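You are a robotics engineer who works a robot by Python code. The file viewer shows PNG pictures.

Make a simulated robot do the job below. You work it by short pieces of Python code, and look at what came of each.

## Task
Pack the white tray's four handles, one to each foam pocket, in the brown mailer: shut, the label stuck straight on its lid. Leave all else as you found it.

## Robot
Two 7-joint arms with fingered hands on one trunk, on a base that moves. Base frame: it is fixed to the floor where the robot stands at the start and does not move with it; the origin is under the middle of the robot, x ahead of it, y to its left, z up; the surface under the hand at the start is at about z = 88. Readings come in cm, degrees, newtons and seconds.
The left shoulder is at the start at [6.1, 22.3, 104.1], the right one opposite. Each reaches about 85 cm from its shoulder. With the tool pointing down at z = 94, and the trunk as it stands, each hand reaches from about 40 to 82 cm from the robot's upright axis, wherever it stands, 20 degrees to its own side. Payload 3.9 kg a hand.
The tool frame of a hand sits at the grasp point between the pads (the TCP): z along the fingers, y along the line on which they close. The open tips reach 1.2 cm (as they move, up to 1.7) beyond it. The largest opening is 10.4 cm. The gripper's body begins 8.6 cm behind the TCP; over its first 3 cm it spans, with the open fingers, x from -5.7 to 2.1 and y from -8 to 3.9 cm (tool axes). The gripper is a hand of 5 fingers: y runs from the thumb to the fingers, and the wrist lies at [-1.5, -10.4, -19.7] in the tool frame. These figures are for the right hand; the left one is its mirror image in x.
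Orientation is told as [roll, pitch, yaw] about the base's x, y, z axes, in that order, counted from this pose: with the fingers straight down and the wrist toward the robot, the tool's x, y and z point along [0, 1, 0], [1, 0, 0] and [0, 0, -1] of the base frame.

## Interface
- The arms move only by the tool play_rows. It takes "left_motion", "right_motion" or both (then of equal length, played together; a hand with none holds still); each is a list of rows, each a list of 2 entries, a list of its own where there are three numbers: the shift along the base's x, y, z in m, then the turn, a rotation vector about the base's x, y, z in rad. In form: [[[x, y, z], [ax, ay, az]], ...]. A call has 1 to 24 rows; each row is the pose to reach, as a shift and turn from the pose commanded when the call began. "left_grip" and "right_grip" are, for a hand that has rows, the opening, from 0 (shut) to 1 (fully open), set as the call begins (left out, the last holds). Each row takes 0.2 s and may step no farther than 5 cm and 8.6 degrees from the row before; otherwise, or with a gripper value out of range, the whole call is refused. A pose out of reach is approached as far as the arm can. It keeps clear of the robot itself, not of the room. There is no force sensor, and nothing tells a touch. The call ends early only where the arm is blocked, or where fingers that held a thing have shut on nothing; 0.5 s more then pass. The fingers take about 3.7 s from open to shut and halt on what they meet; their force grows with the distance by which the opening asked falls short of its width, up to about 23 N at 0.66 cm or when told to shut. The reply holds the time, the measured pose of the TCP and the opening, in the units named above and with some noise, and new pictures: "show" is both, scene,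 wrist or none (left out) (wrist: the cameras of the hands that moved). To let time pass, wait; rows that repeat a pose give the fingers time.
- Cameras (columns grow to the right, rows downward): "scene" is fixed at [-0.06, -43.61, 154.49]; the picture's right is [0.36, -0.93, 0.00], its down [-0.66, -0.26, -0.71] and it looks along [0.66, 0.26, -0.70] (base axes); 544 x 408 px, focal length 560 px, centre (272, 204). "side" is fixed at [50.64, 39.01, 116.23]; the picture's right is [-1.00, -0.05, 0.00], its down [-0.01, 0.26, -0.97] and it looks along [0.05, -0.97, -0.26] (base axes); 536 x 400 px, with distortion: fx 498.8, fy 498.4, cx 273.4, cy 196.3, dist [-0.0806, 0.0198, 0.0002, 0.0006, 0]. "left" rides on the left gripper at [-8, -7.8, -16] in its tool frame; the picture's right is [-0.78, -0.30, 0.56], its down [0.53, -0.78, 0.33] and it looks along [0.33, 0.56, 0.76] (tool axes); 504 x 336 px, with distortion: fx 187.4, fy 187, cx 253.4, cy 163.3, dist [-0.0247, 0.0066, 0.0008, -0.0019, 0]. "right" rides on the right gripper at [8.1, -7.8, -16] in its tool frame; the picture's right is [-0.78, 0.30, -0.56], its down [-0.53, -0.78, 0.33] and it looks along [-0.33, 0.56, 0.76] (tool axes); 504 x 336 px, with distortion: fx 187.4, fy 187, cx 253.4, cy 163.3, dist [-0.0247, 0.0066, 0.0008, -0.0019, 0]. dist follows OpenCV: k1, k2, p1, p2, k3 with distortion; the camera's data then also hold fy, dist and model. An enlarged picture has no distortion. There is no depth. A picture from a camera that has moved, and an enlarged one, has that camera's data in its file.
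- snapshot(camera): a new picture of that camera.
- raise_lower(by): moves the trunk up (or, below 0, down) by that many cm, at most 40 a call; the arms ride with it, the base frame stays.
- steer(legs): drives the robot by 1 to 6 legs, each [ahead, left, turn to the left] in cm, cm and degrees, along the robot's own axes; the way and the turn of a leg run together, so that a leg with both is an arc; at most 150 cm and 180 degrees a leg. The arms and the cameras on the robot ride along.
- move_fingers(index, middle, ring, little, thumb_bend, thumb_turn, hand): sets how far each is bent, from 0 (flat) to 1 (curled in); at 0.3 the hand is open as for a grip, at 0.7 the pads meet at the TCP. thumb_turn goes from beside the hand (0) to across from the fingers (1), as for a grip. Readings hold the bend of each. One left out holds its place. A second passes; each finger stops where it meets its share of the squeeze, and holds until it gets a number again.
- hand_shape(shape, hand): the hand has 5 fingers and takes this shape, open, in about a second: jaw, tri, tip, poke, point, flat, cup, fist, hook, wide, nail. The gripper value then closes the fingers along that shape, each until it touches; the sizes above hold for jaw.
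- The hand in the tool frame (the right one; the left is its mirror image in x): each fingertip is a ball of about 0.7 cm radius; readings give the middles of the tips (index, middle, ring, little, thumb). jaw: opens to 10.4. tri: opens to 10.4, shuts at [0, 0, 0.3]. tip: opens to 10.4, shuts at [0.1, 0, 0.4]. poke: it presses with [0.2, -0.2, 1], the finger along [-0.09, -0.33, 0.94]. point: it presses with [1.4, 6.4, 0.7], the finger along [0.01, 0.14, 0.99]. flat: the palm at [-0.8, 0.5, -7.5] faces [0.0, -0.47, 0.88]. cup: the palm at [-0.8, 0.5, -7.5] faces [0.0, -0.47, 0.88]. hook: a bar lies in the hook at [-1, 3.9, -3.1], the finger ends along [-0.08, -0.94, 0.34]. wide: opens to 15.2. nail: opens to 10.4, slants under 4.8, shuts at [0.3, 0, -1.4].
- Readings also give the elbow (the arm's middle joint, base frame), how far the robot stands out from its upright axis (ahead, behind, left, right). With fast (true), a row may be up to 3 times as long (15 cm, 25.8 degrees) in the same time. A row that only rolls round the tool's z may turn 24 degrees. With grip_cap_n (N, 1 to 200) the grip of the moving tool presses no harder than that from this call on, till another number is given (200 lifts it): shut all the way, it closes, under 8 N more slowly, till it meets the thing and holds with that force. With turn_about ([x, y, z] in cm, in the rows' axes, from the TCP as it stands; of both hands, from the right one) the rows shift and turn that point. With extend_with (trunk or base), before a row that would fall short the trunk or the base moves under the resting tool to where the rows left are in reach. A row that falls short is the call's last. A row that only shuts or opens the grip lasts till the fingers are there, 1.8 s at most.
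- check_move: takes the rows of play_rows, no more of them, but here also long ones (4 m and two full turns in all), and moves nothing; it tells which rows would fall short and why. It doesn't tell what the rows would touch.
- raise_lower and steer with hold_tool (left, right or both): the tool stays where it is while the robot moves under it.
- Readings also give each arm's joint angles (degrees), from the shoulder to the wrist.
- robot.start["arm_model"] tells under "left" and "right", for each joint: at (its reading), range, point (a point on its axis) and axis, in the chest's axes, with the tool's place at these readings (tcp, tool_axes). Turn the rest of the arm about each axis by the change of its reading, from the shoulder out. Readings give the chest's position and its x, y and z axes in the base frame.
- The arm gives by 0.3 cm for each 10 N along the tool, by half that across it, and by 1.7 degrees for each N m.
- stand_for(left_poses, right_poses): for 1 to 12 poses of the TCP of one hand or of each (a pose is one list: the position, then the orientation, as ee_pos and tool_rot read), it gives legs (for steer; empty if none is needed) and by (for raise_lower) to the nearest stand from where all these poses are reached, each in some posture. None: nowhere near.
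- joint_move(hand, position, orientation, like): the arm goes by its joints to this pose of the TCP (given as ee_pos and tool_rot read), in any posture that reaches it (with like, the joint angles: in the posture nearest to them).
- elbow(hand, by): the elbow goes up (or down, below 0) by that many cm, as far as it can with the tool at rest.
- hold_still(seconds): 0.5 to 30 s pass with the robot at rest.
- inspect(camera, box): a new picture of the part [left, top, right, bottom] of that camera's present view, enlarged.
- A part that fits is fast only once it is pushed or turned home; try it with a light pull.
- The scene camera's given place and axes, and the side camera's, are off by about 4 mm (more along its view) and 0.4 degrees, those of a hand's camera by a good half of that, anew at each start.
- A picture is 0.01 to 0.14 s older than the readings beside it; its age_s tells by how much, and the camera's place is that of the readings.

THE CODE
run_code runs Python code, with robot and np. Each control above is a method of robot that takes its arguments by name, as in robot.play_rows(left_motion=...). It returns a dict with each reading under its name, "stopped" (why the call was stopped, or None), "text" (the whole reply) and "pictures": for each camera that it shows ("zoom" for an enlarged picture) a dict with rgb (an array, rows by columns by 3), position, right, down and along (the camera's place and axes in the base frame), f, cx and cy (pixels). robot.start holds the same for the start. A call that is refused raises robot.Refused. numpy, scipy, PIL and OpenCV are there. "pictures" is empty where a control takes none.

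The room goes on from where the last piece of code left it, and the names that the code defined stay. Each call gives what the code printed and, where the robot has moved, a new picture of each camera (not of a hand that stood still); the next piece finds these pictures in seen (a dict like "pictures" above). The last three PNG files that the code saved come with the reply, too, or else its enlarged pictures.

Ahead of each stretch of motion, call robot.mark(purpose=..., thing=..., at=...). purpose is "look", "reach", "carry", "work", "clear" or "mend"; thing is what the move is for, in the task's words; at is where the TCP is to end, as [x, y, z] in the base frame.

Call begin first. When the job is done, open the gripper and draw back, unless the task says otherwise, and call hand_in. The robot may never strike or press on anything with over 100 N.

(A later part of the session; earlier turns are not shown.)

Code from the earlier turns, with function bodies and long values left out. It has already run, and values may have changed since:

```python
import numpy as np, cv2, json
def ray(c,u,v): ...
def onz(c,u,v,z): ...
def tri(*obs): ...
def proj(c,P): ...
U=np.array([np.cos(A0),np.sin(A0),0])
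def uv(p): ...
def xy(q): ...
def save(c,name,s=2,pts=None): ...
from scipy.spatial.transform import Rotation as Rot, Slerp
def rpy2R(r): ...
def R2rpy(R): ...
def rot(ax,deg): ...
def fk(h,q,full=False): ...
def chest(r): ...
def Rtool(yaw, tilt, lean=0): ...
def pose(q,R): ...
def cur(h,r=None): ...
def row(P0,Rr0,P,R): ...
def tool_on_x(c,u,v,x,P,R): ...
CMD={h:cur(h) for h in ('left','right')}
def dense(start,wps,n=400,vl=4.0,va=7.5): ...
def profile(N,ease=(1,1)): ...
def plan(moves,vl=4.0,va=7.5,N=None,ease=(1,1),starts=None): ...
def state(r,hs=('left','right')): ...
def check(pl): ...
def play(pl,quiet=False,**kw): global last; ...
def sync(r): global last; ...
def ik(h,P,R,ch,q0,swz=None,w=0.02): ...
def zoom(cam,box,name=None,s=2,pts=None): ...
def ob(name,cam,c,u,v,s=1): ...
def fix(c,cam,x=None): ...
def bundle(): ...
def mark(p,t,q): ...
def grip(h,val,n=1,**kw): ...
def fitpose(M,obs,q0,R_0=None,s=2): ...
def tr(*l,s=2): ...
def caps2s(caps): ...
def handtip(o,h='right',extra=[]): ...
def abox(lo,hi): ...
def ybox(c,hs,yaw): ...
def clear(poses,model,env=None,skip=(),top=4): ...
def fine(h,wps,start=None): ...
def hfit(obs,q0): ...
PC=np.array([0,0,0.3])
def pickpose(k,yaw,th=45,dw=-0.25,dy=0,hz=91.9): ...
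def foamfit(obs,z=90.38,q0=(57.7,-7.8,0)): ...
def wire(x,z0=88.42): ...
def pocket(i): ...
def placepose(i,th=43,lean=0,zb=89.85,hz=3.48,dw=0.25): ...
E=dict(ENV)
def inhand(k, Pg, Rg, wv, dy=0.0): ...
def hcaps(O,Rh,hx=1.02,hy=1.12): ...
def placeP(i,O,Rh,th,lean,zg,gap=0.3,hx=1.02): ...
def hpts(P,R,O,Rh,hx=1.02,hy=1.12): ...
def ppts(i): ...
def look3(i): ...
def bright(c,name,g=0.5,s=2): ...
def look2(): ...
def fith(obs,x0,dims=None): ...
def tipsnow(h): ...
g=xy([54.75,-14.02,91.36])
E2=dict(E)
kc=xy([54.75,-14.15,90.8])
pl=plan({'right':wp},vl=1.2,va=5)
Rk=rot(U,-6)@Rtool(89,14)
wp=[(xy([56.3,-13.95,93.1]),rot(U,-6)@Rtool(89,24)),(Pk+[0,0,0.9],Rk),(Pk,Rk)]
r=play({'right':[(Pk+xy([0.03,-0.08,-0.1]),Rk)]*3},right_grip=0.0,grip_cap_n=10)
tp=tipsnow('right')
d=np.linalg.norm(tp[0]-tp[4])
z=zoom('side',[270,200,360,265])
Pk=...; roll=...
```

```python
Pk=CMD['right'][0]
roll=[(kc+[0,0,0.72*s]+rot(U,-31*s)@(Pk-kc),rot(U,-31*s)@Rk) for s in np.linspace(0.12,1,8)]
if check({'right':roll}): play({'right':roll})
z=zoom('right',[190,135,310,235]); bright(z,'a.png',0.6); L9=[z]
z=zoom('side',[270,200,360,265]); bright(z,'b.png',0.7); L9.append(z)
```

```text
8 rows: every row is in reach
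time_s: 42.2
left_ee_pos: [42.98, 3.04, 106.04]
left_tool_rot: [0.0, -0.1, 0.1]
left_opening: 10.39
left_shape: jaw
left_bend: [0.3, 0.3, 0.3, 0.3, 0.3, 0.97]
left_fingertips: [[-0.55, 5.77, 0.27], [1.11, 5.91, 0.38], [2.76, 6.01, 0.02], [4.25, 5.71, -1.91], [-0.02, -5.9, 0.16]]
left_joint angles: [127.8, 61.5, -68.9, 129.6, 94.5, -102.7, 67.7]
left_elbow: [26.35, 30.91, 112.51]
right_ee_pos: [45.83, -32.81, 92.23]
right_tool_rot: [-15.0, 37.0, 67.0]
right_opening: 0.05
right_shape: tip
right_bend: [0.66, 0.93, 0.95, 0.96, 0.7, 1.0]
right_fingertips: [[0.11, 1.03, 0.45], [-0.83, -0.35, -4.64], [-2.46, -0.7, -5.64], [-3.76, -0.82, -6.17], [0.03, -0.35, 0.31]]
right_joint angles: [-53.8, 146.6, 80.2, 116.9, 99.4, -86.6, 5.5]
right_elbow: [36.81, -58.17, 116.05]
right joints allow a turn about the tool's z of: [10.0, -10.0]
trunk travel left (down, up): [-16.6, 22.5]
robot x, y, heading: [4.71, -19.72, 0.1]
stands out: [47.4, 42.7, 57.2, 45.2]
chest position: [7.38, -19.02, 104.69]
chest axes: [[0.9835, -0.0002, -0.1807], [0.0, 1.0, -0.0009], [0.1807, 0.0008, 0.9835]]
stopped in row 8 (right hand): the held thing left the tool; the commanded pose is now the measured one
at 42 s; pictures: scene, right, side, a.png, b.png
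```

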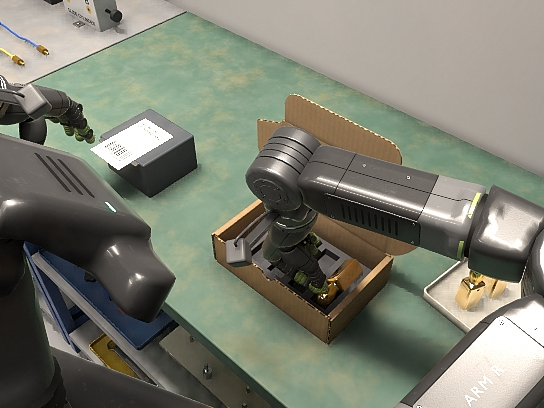

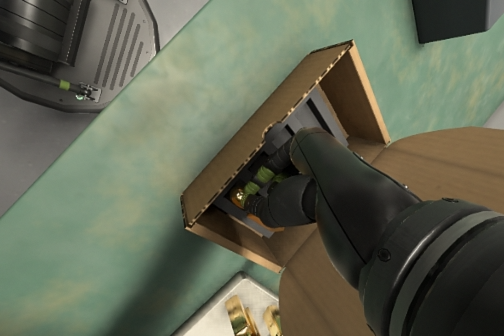

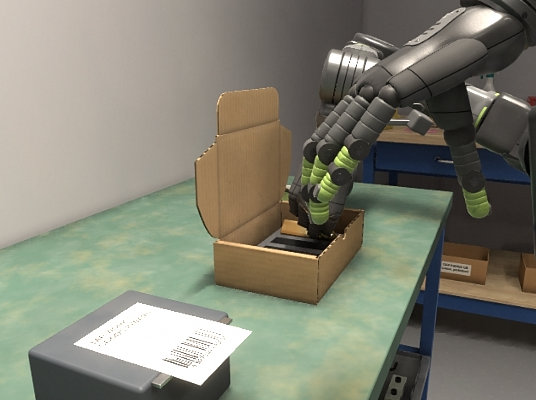

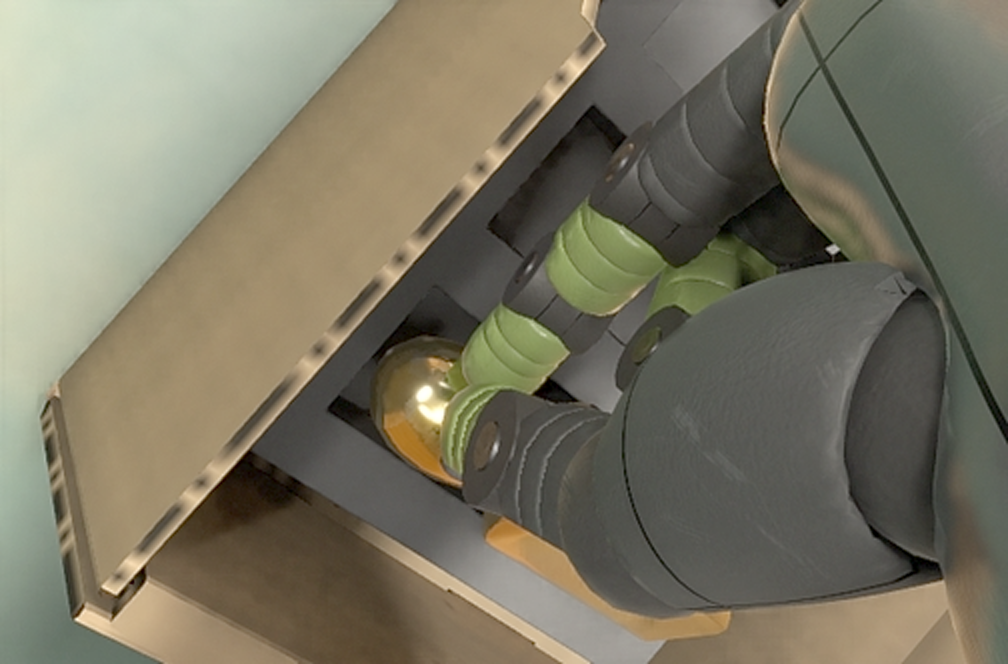

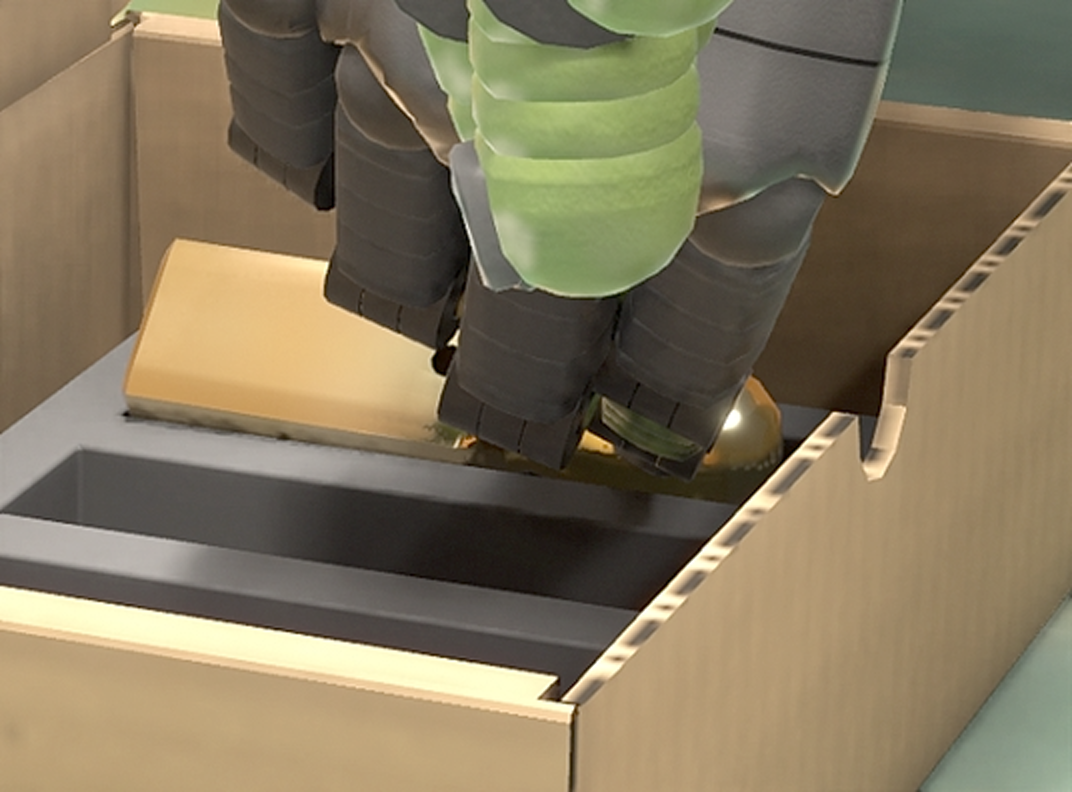

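```python
M1=zoom('scene',[290,235,385,320]); bright(M1,'a.png',0.65)
M2=zoom('scene',[205,190,395,345]); bright(M2,'b.png',0.8)
print(tipsnow('right')[[0,4]], uv(CMD['right'][0]))
```

```text
[[ 54.71 -13.38  91.4 ]
 [ 54.72 -14.23  92.3 ]] [ 54.67 -13.73  92.23]
at 42 s; pictures: scene, side, a.png, b.png
```

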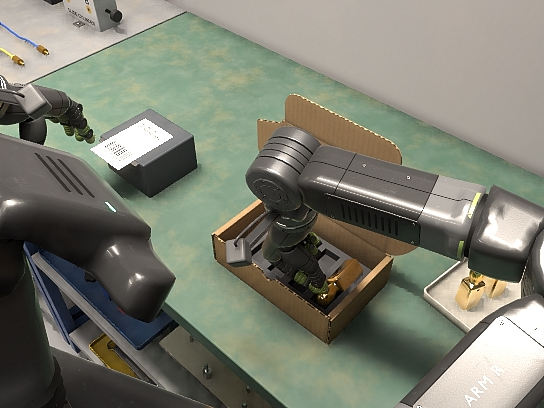

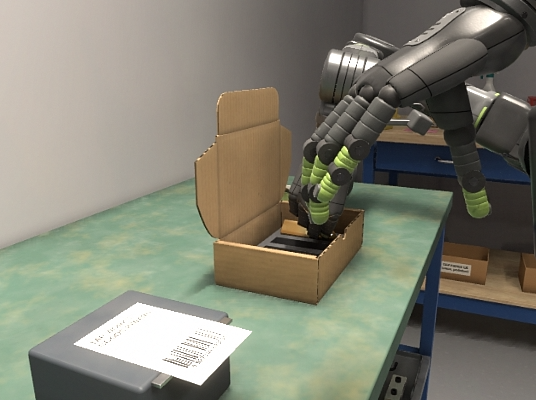

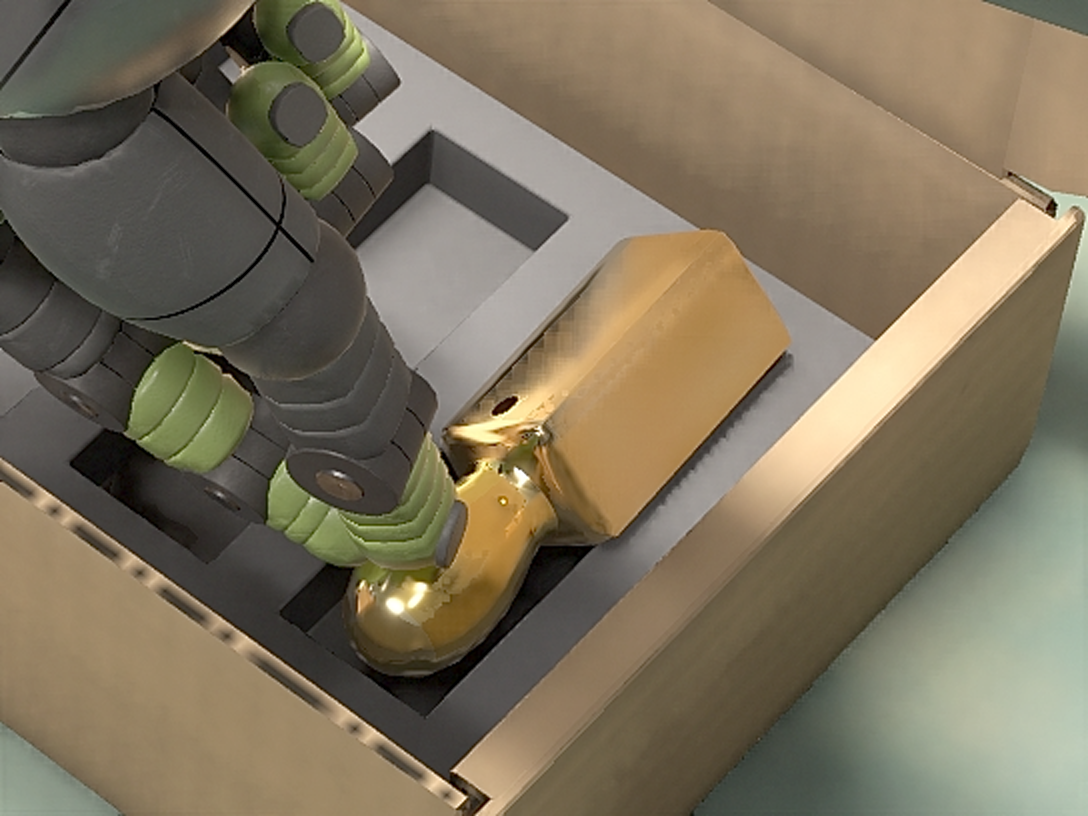

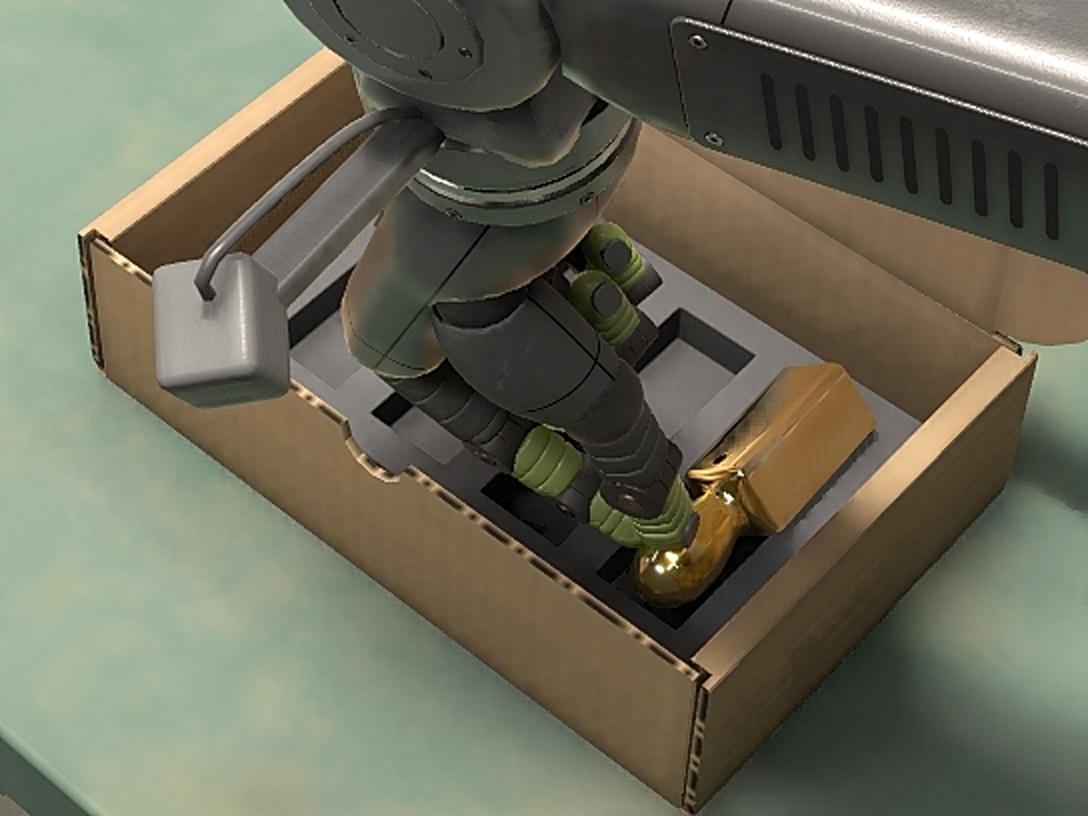

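```python
FO=foamfit([('scene',M1,n,*p) for n,p in dict(p3b=(432,127),p3c=(571,216),p3a=(68,462),p4a=(278,613),p4d=(425,718)).items()]+[('scene',M2,'p2a',370,411)])
x=fith([('scene',M1,('b',1,1),624,237),('scene',M1,('b',-1,1),720,227),('scene',M1,('b',-1,-1),795,345),('scene',M1,('s',1,1),441,432),('scene',M1,('s',-1,1),548,425),('scene',M1,('s',-1,-1),615,542),('scene',M1,('h',0,1),505,405),('scene',M1,('k',0,0),428,596),('side',L9[1],('b',-1,1),173,237),('side',L9[1],('b',1,1),122,396)],[61.8,-14,90.6,-45,0,0])
def pinchpose(I,Th,th):
    I=np.array(I,float);Th=np.array(Th,float); d=I-Th; lean=np.degrees(np.arctan2(d[2],d[1])); R=rot(U,lean)@Rtool(90,th)
    return xy((I+Th)/2)-R@PC,R,np.linalg.norm(d)-1.28
top=x[:3]+Rot.from_euler('xyz',x[3:6],degrees=True).as_matrix()@[-3,-x[6],x[7]]; print('top edge',top)
vi=FO[1]+0.64+0.85
Pa,Ra,oa=pinchpose([58.8,vi,90.05],[58.8,top[1]-1.0,top[2]+0.2],20)
Pb,Rb,ob_=pinchpose([58.8,vi-0.12,90.05],[58.8,top[1]+0.5,top[2]+0.65],20)
print(uv(Pa),oa,uv(Pb),ob_)
E['foam']=ybox([FO[0],FO[1],89.38],[5.48,8.58,1],FO[2]); E2=dict(E); E2['body']=(np.array([59.5,x[1],x[2]]),np.array([2.3,1.16,1.02]),rot([1,0,0],x[3]))
clear([(Pa+[0,0,z],Ra) for z in (0,1,2,3)],handtip(oa),E2,top=5)
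```

```text
foam [57.66 -8.4   0.45] 0.57
[ 62.   -14.28  90.77 -43.41  -1.55   2.38   1.18   1.07   4.61   7.16] rms 1.47
[[61.93, -12.69, 90.74], [61.96, -14.41, 92.35], [62.06, -15.87, 90.8], [62.04, -14.16, 89.18]]
[[57.33, -12.88, 90.61], [57.36, -14.6, 92.23], [57.46, -16.07, 90.67], [57.44, -14.35, 89.06]]
knob [ 54.84 -14.58  90.57] tip [ 53.61 -14.63  90.54]
top edge [ 58.96 -14.53  92.27]
[ 58.7  -11.14  91.53] 7.676888418849669 [ 58.7  -10.42  91.75] 6.289377722589072
[('foam', (-1.07, 'itip', 0)), ('body', (0.25, 'ttip', 0)), ('table', (1.21, 'itip', 0)), ('rwall', (1.54, 'ttip', 0)), ('lid', (1.86, 'curl', 0))]
at 42 s; pictures: none, as the robot has not moved
```

```python
mark('mend','handle',uv(Pa))
play(plan({'right':[(xy([56.2,-12.6,95.0]),rot(U,-27)@Rtool(89.5,17))]},vl=2,va=6))
play(plan({'right':[(Pa+xy([-0.3,-0.1,2.9]),Ra),(Pa,Ra)]},vl=1.0,va=3,N=12),right_grip=float(oa/10.4))
M3=zoom('scene',[255,215,395,330]); bright(M3,'a.png',0.65)
z=zoom('right',[180,110,330,290]); bright(z,'b.png',0.6)
z=zoom('side',[255,190,365,270]); bright(z,'c.png',0.7)
print(tipsnow('right')[[0,4]])
```

```text
t 43.3 stopped None
right uv [ 56.32 -12.54  94.97] err [ 0.12  0.06 -0.03] roterr 0.3 open 0.05 tip bend [0.7, 0.97, 0.99, 0.99, 0.7, 1.0] 
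  tips [[0.05, 0.7, 0.41], [-0.81, -0.3, -5.38], [-2.5, -0.62, -6.13], [-3.62, -0.68, -6.6], [-0.03, -0.52, 0.34]] 
  q [-49.7, 141.7, 80.6, 117.4, 99.7, -79.4, 1.2] elbow [ 54.29 -43.74 117.1 ]
chest [ 13.88 -15.2  104.82] base [4.71, -19.72, 0.1]
t 46.2 stopped None
right uv [ 58.66 -11.12  91.44] err [-0.04  0.03 -0.09] roterr 0.3 open 7.71 tip bend [0.4, 0.93, 0.95, 0.96, 0.4, 0.99] 
  tips [[-0.05, 4.57, 0.38], [-0.9, -0.27, -4.67], [-2.55, -0.75, -5.62], [-3.53, -0.85, -6.19], [0.0, -4.65, 0.28]] 
  q [-51.7, 136.0, 74.8, 121.6, 89.0, -63.8, 2.3] elbow [ 54.19 -46.22 115.49]
chest [ 13.87 -15.23 104.81] base [4.71, -19.72, 0.1]
[[ 58.79  -6.83  89.9 ]
 [ 58.73 -15.67  92.4 ]]
at 46 s; pictures: scene, right, side, a.png, b.png, c.png
```

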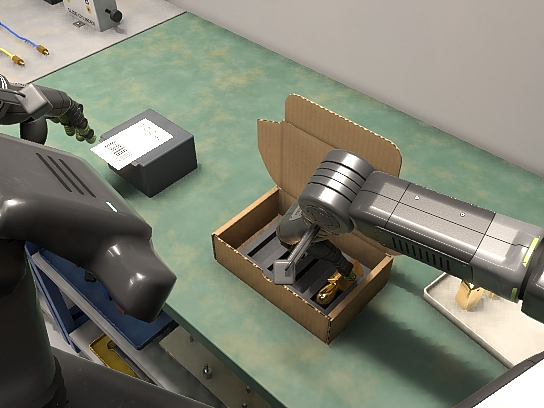

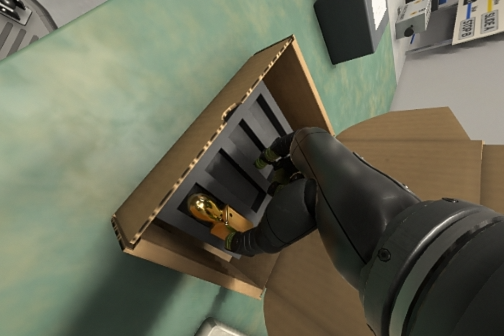

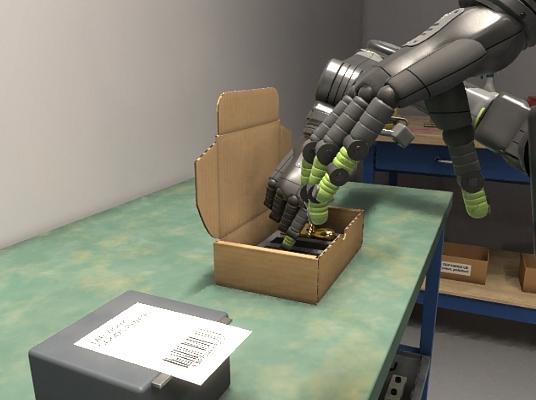

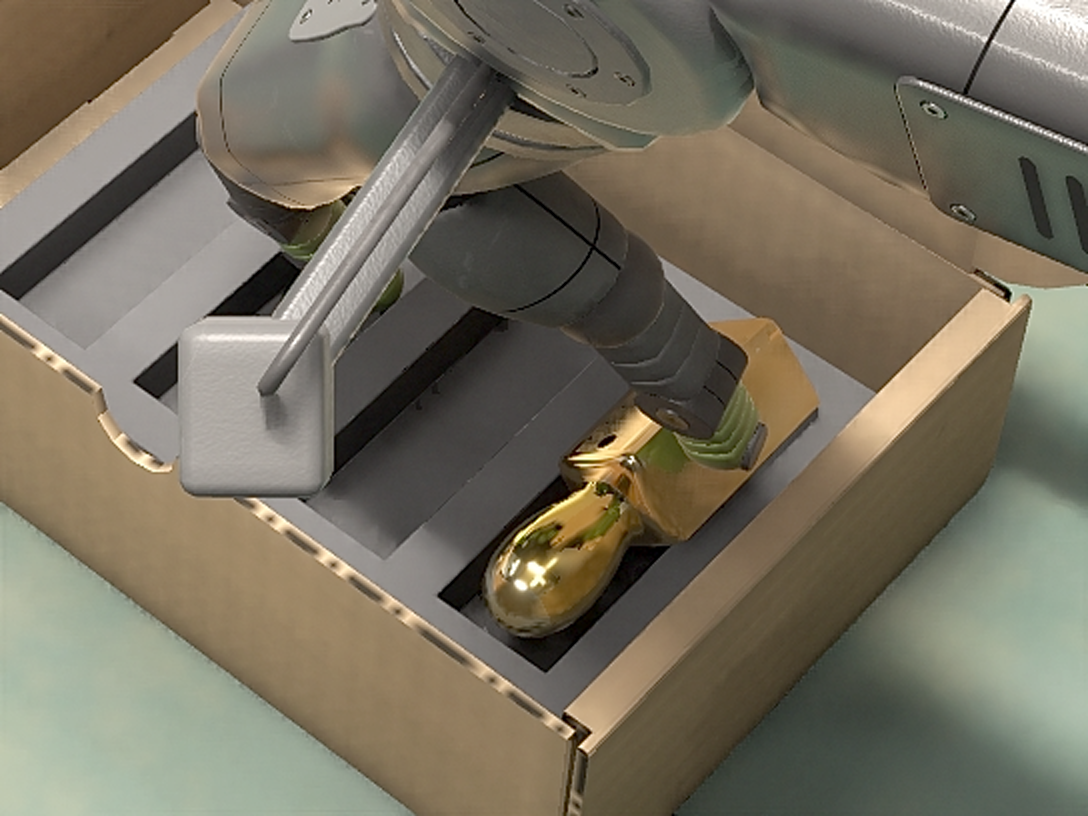

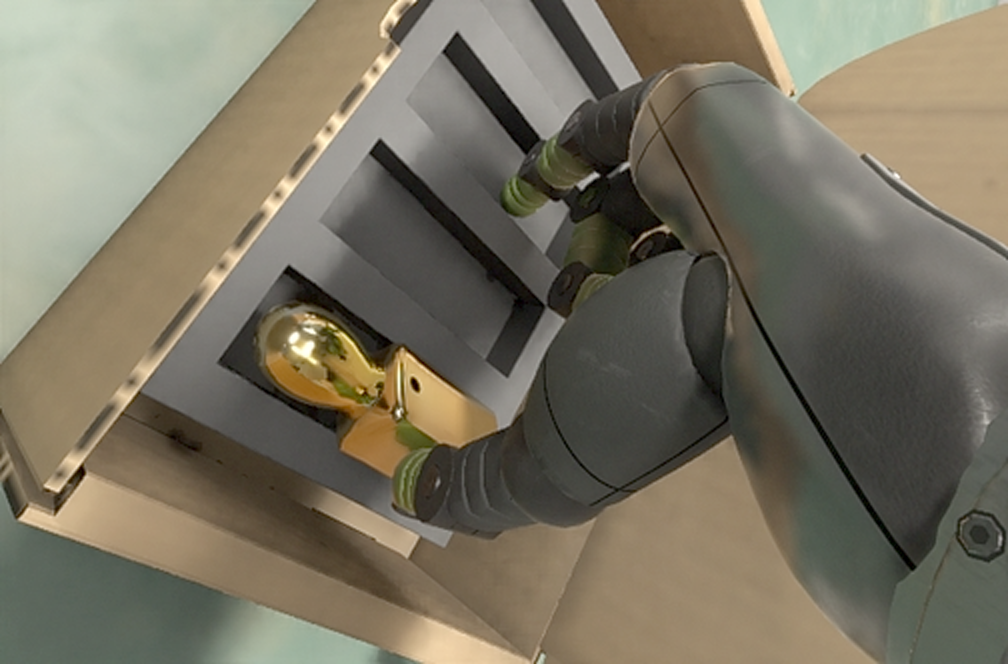

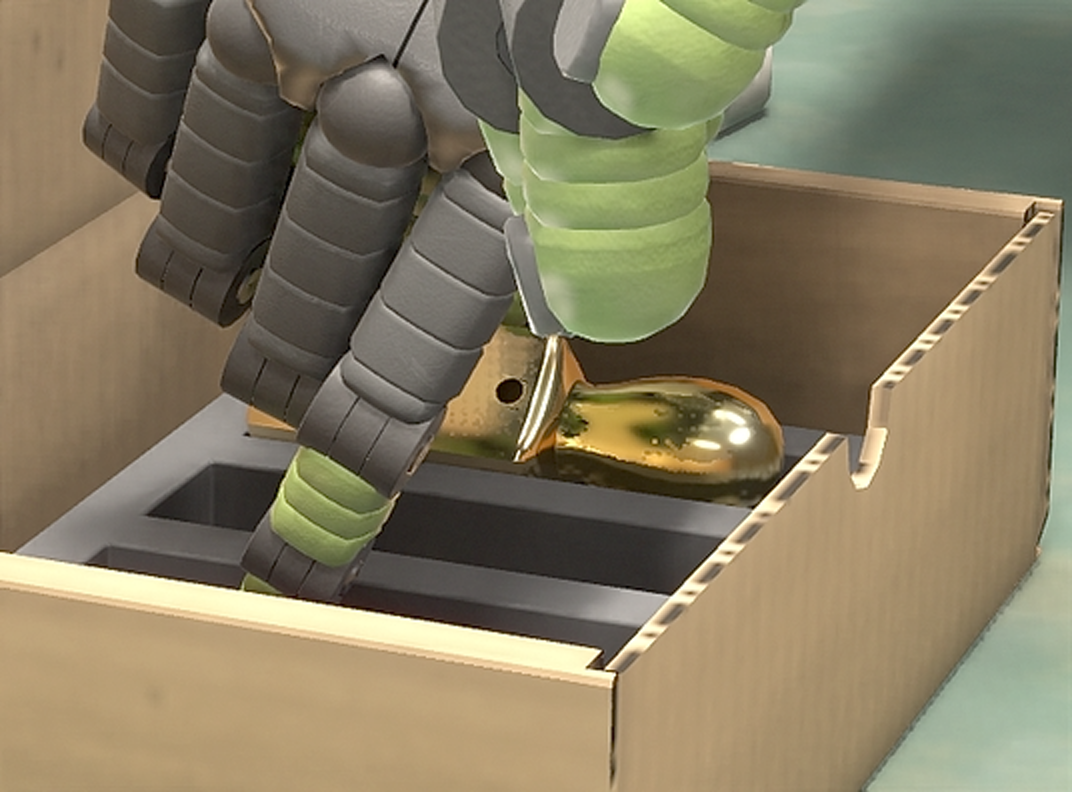

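```python
play(plan({'right':[(Pb+xy([0,0.12,0.05]),Rb)]},N=3,ease=(0,0)),right_grip=float(6.2/10.4),grip_cap_n=8)
M3=zoom('scene',[255,215,395,330]); bright(M3,'a.png',0.65)
M4=zoom('right',[180,110,330,290]); bright(M4,'b.png',0.6)
M5=zoom('side',[255,190,365,270]); bright(M5,'c.png',0.7)
print(tipsnow('right')[[0,4]])
```

```text
t 47.4 stopped None
right uv [ 58.77 -10.36  91.8 ] err [ 0.07 -0.06  0.  ] roterr 0.1 open 6.04 tip bend [0.47, 0.93, 0.96, 0.97, 0.46, 1.0] 
  tips [[-0.03, 3.63, 0.33], [-0.85, -0.29, -4.79], [-2.54, -0.65, -5.67], [-3.59, -0.88, -6.34], [-0.02, -3.75, 0.29]] 
  q [-50.5, 142.4, 74.0, 117.0, 92.7, -68.6, 1.1] elbow [ 54.48 -42.83 116.65]
chest [ 13.86 -15.21 104.81] base [4.71, -19.71, 0.1]
[[ 58.77  -7.05  90.  ]
 [ 58.79 -13.92  92.9 ]]
at 47 s; pictures: scene, right, side, a.png, b.png, c.png
```

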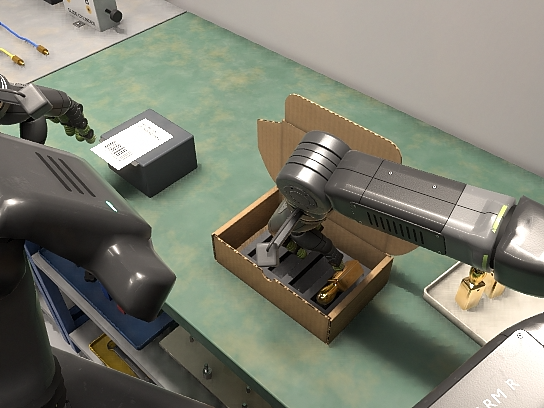

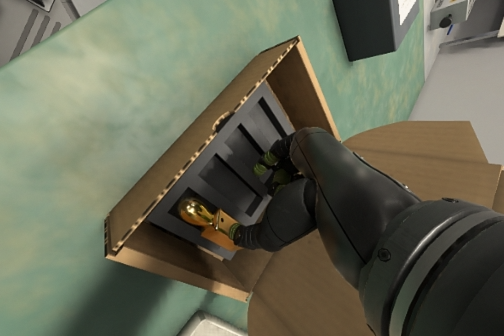

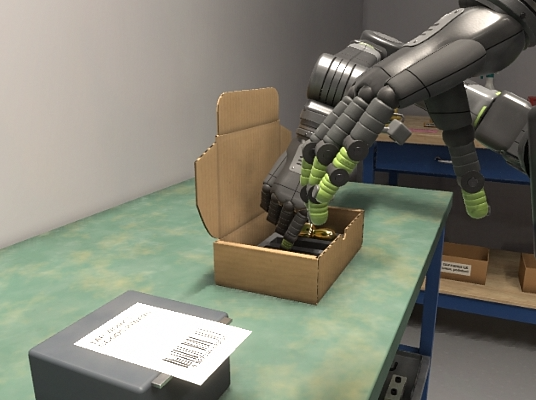

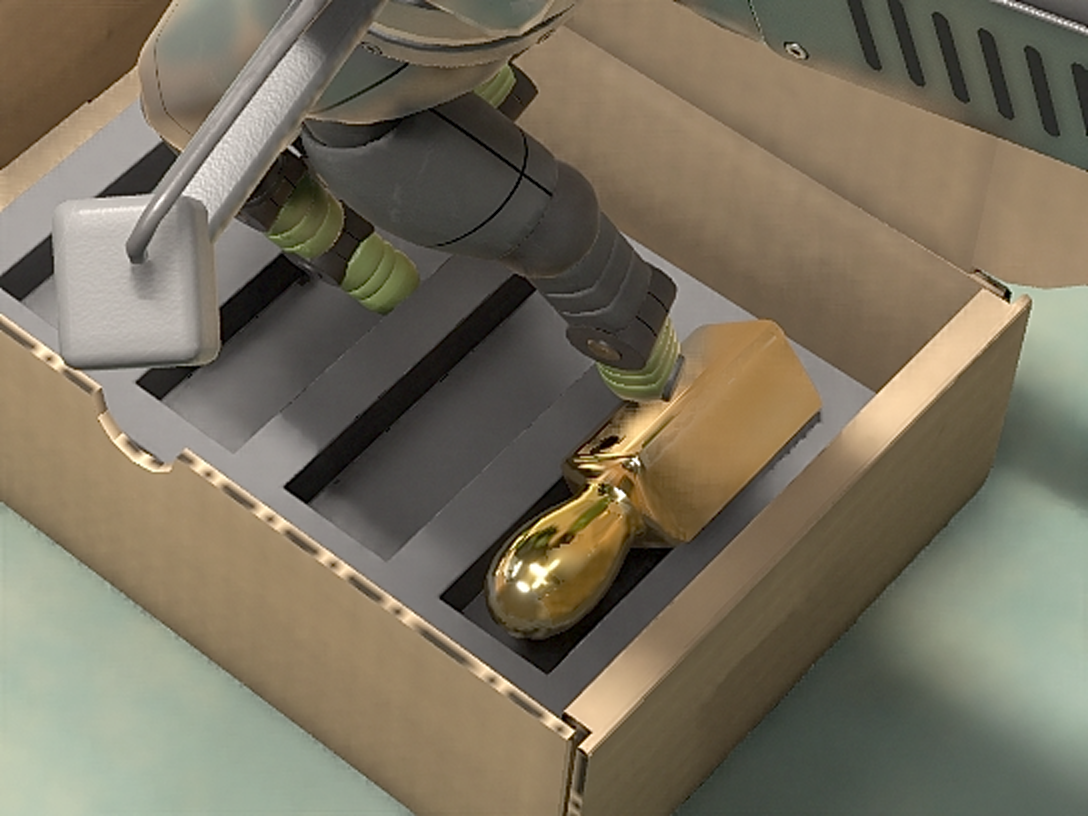

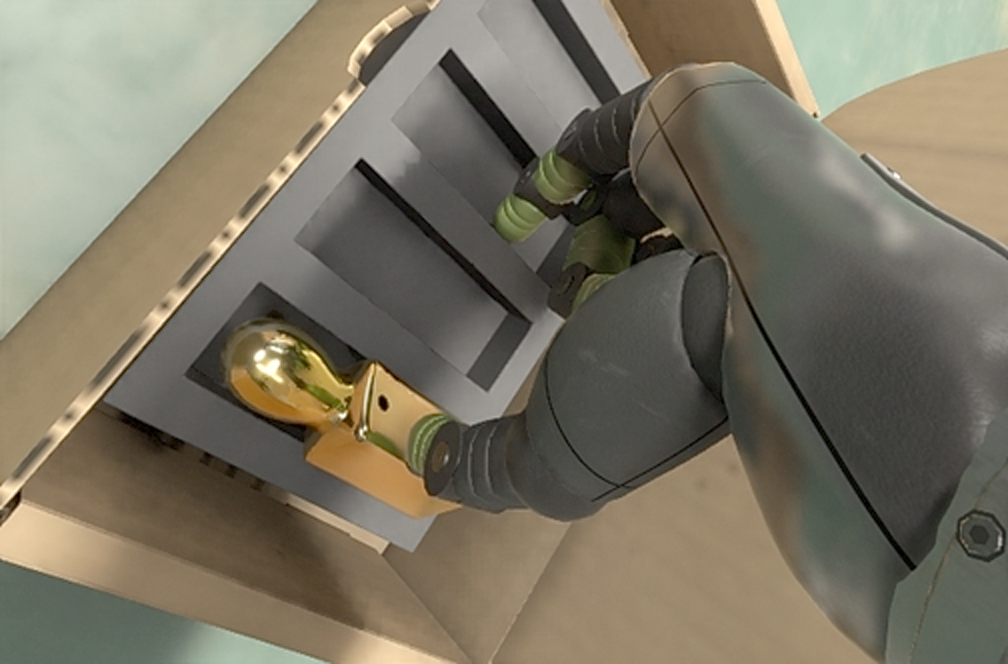

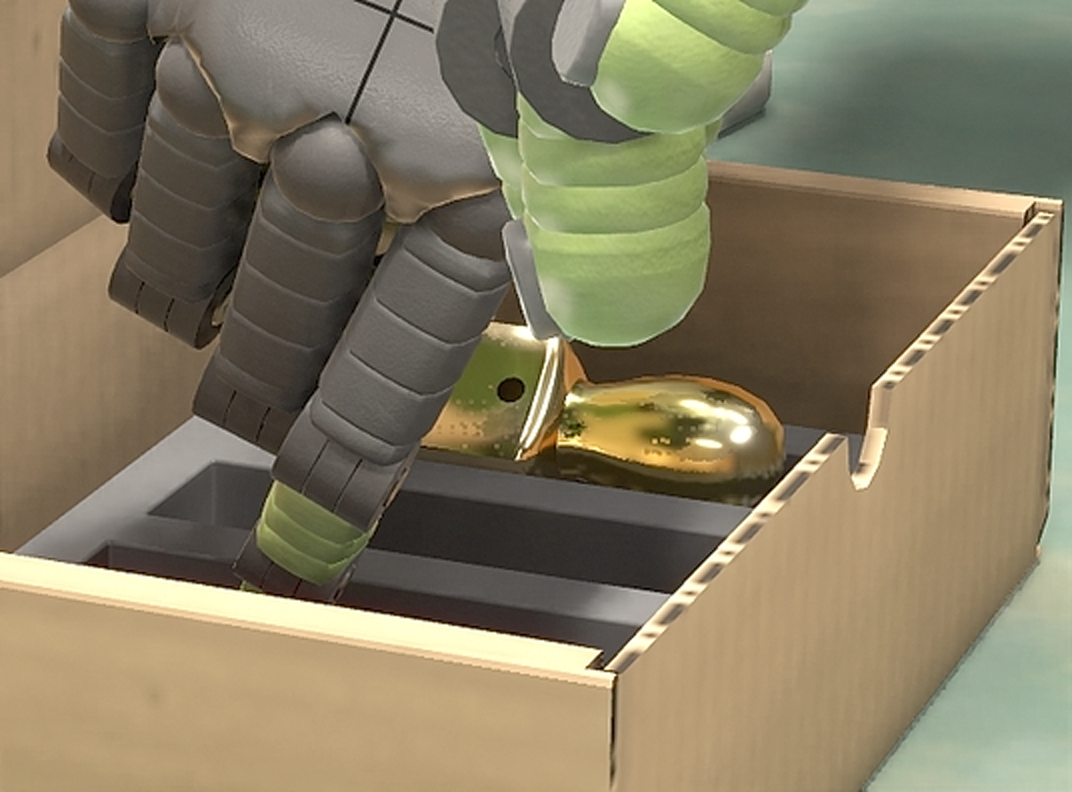

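```python
play(plan({'right':[(Pa+xy([0,0.0,0.03]),Ra)]},N=4,ease=(1,0)),right_grip=float(oa/10.4),grip_cap_n=12)
Pb,Rb,ob_=pinchpose([58.8,vi+0.1,90.1],[58.8,-13.85,92.25],20); print(ob_)
play(plan({'right':[(Pb,Rb)]},N=4,ease=(0,0)),right_grip=float(ob_/10.4))
M3=zoom('scene',[255,215,395,330]); bright(M3,'a.png',0.65)
M4=zoom('right',[180,110,330,290]); bright(M4,'b.png',0.6)
M5=zoom('side',[255,190,365,270]); bright(M5,'c.png',0.7)
print(tipsnow('right')[[0,4]])
```

```text
t 48.7 stopped None
right uv [ 58.75 -11.17  91.49] err [ 0.06 -0.03 -0.07] roterr 0.2 open 7.82 tip bend [0.4, 0.93, 0.95, 0.96, 0.4, 1.0] 
  tips [[-0.01, 4.56, 0.4], [-0.87, -0.31, -4.66], [-2.5, -0.72, -5.49], [-3.58, -0.76, -6.24], [-0.02, -4.72, 0.29]] 
  q [-52.5, 135.9, 75.5, 121.4, 89.1, -64.3, 1.9] elbow [ 54.44 -46.39 114.94]
chest [ 13.91 -15.29 104.81] base [4.71, -19.72, 0.1]
6.083802918230017
t 50.0 stopped None
right uv [ 58.74 -10.29  91.72] err [ 0.04 -0.04  0.28] roterr 0.4 open 6.6 tip bend [0.47, 0.96, 0.98, 0.99, 0.43, 1.0] 
  tips [[-0.08, 3.6, 0.56], [-0.94, -0.34, -5.17], [-2.6, -0.74, -5.96], [-3.58, -0.73, -6.61], [-0.12, -4.33, 0.32]] 
  q [-52.2, 138.6, 75.3, 119.7, 89.6, -65.1, 2.5] elbow [ 54.38 -44.92 115.56]
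chest [ 13.8  -15.2  104.84] base [4.7, -19.72, 0.1]
[[ 58.83  -6.92  90.  ]
 [ 59.01 -14.48  92.4 ]]
at 50 s; pictures: scene, right, side, a.png, b.png, c.png
```

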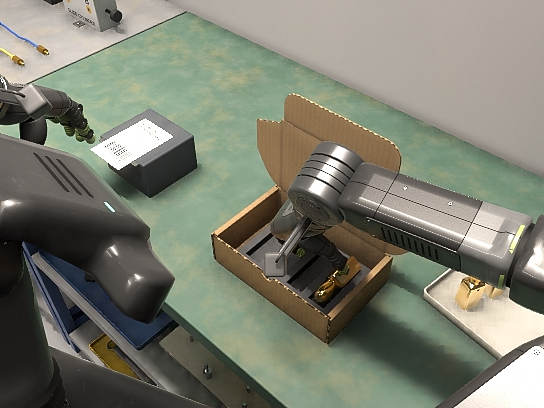

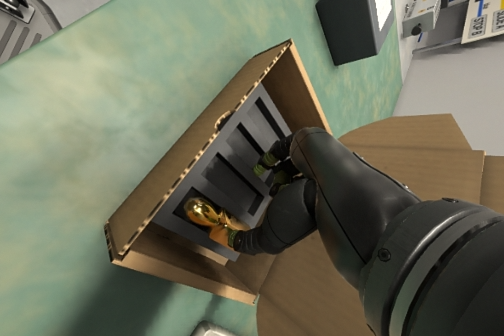

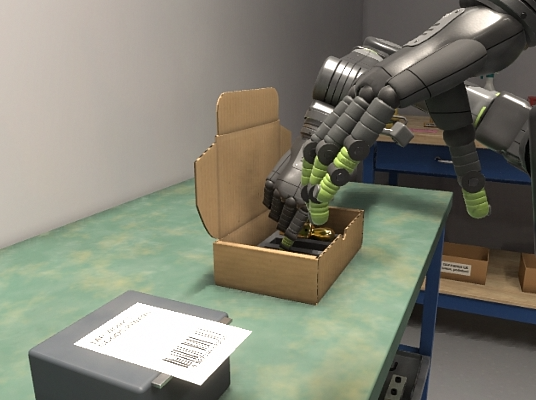

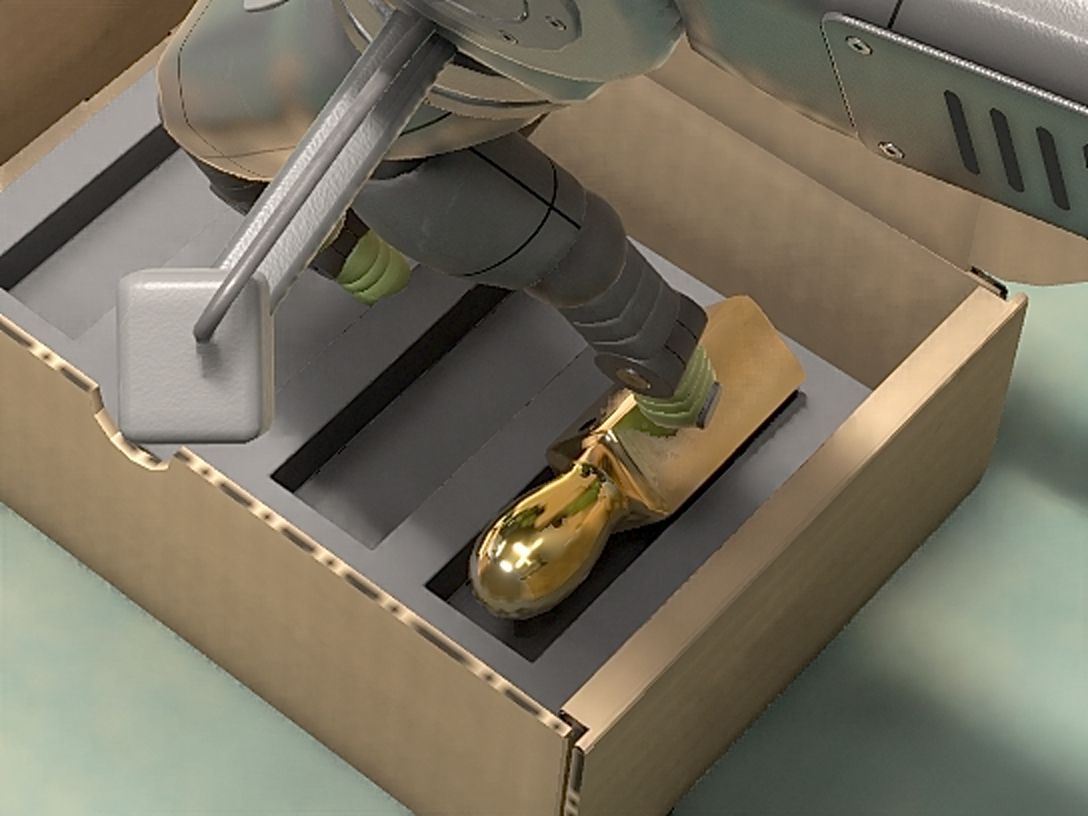

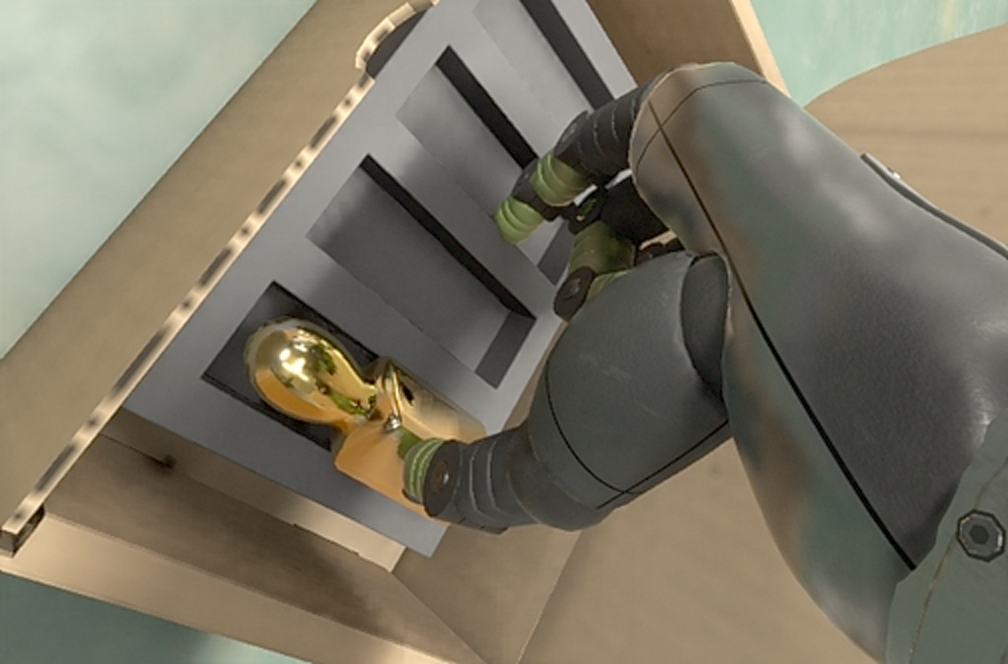

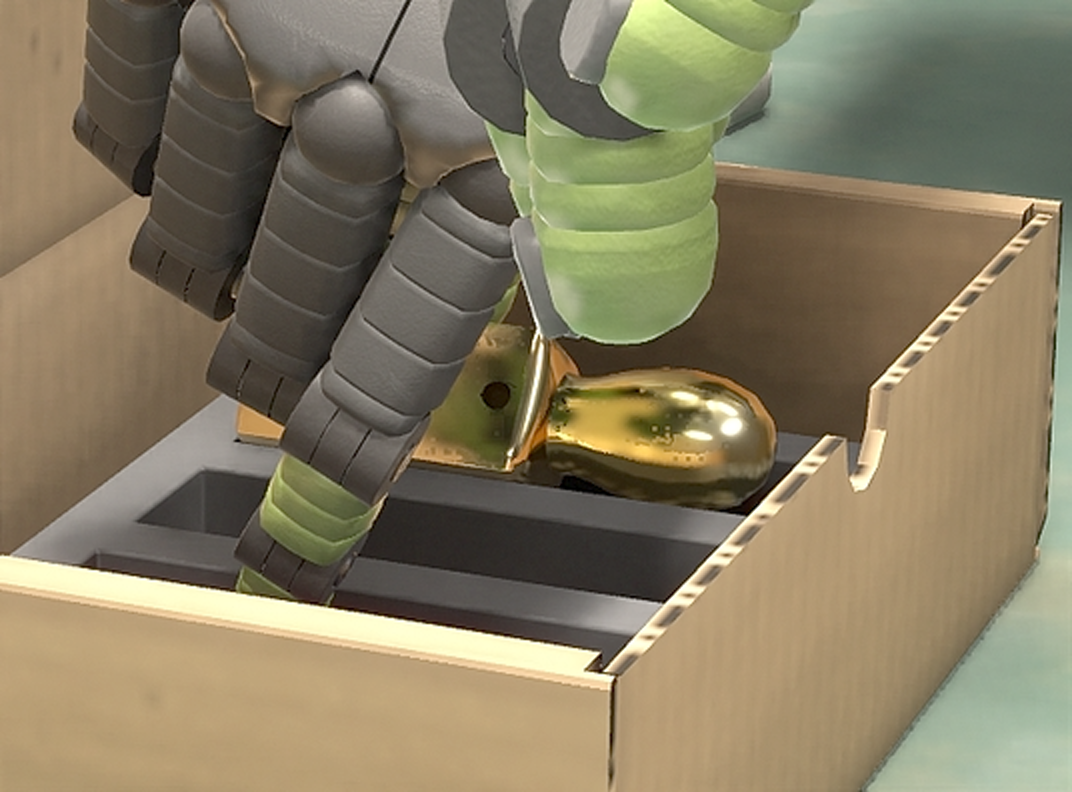

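```python
M1=zoom('scene',[295,240,385,315]); bright(M1,'a.png',0.6)
M6=zoom('right',[175,185,265,255]); bright(M6,'b.png',0.55)
M7=zoom('side',[270,205,350,265]); bright(M7,'c.png',0.55)
```

```text
at 50 s; pictures: a.png, b.png, c.png
```

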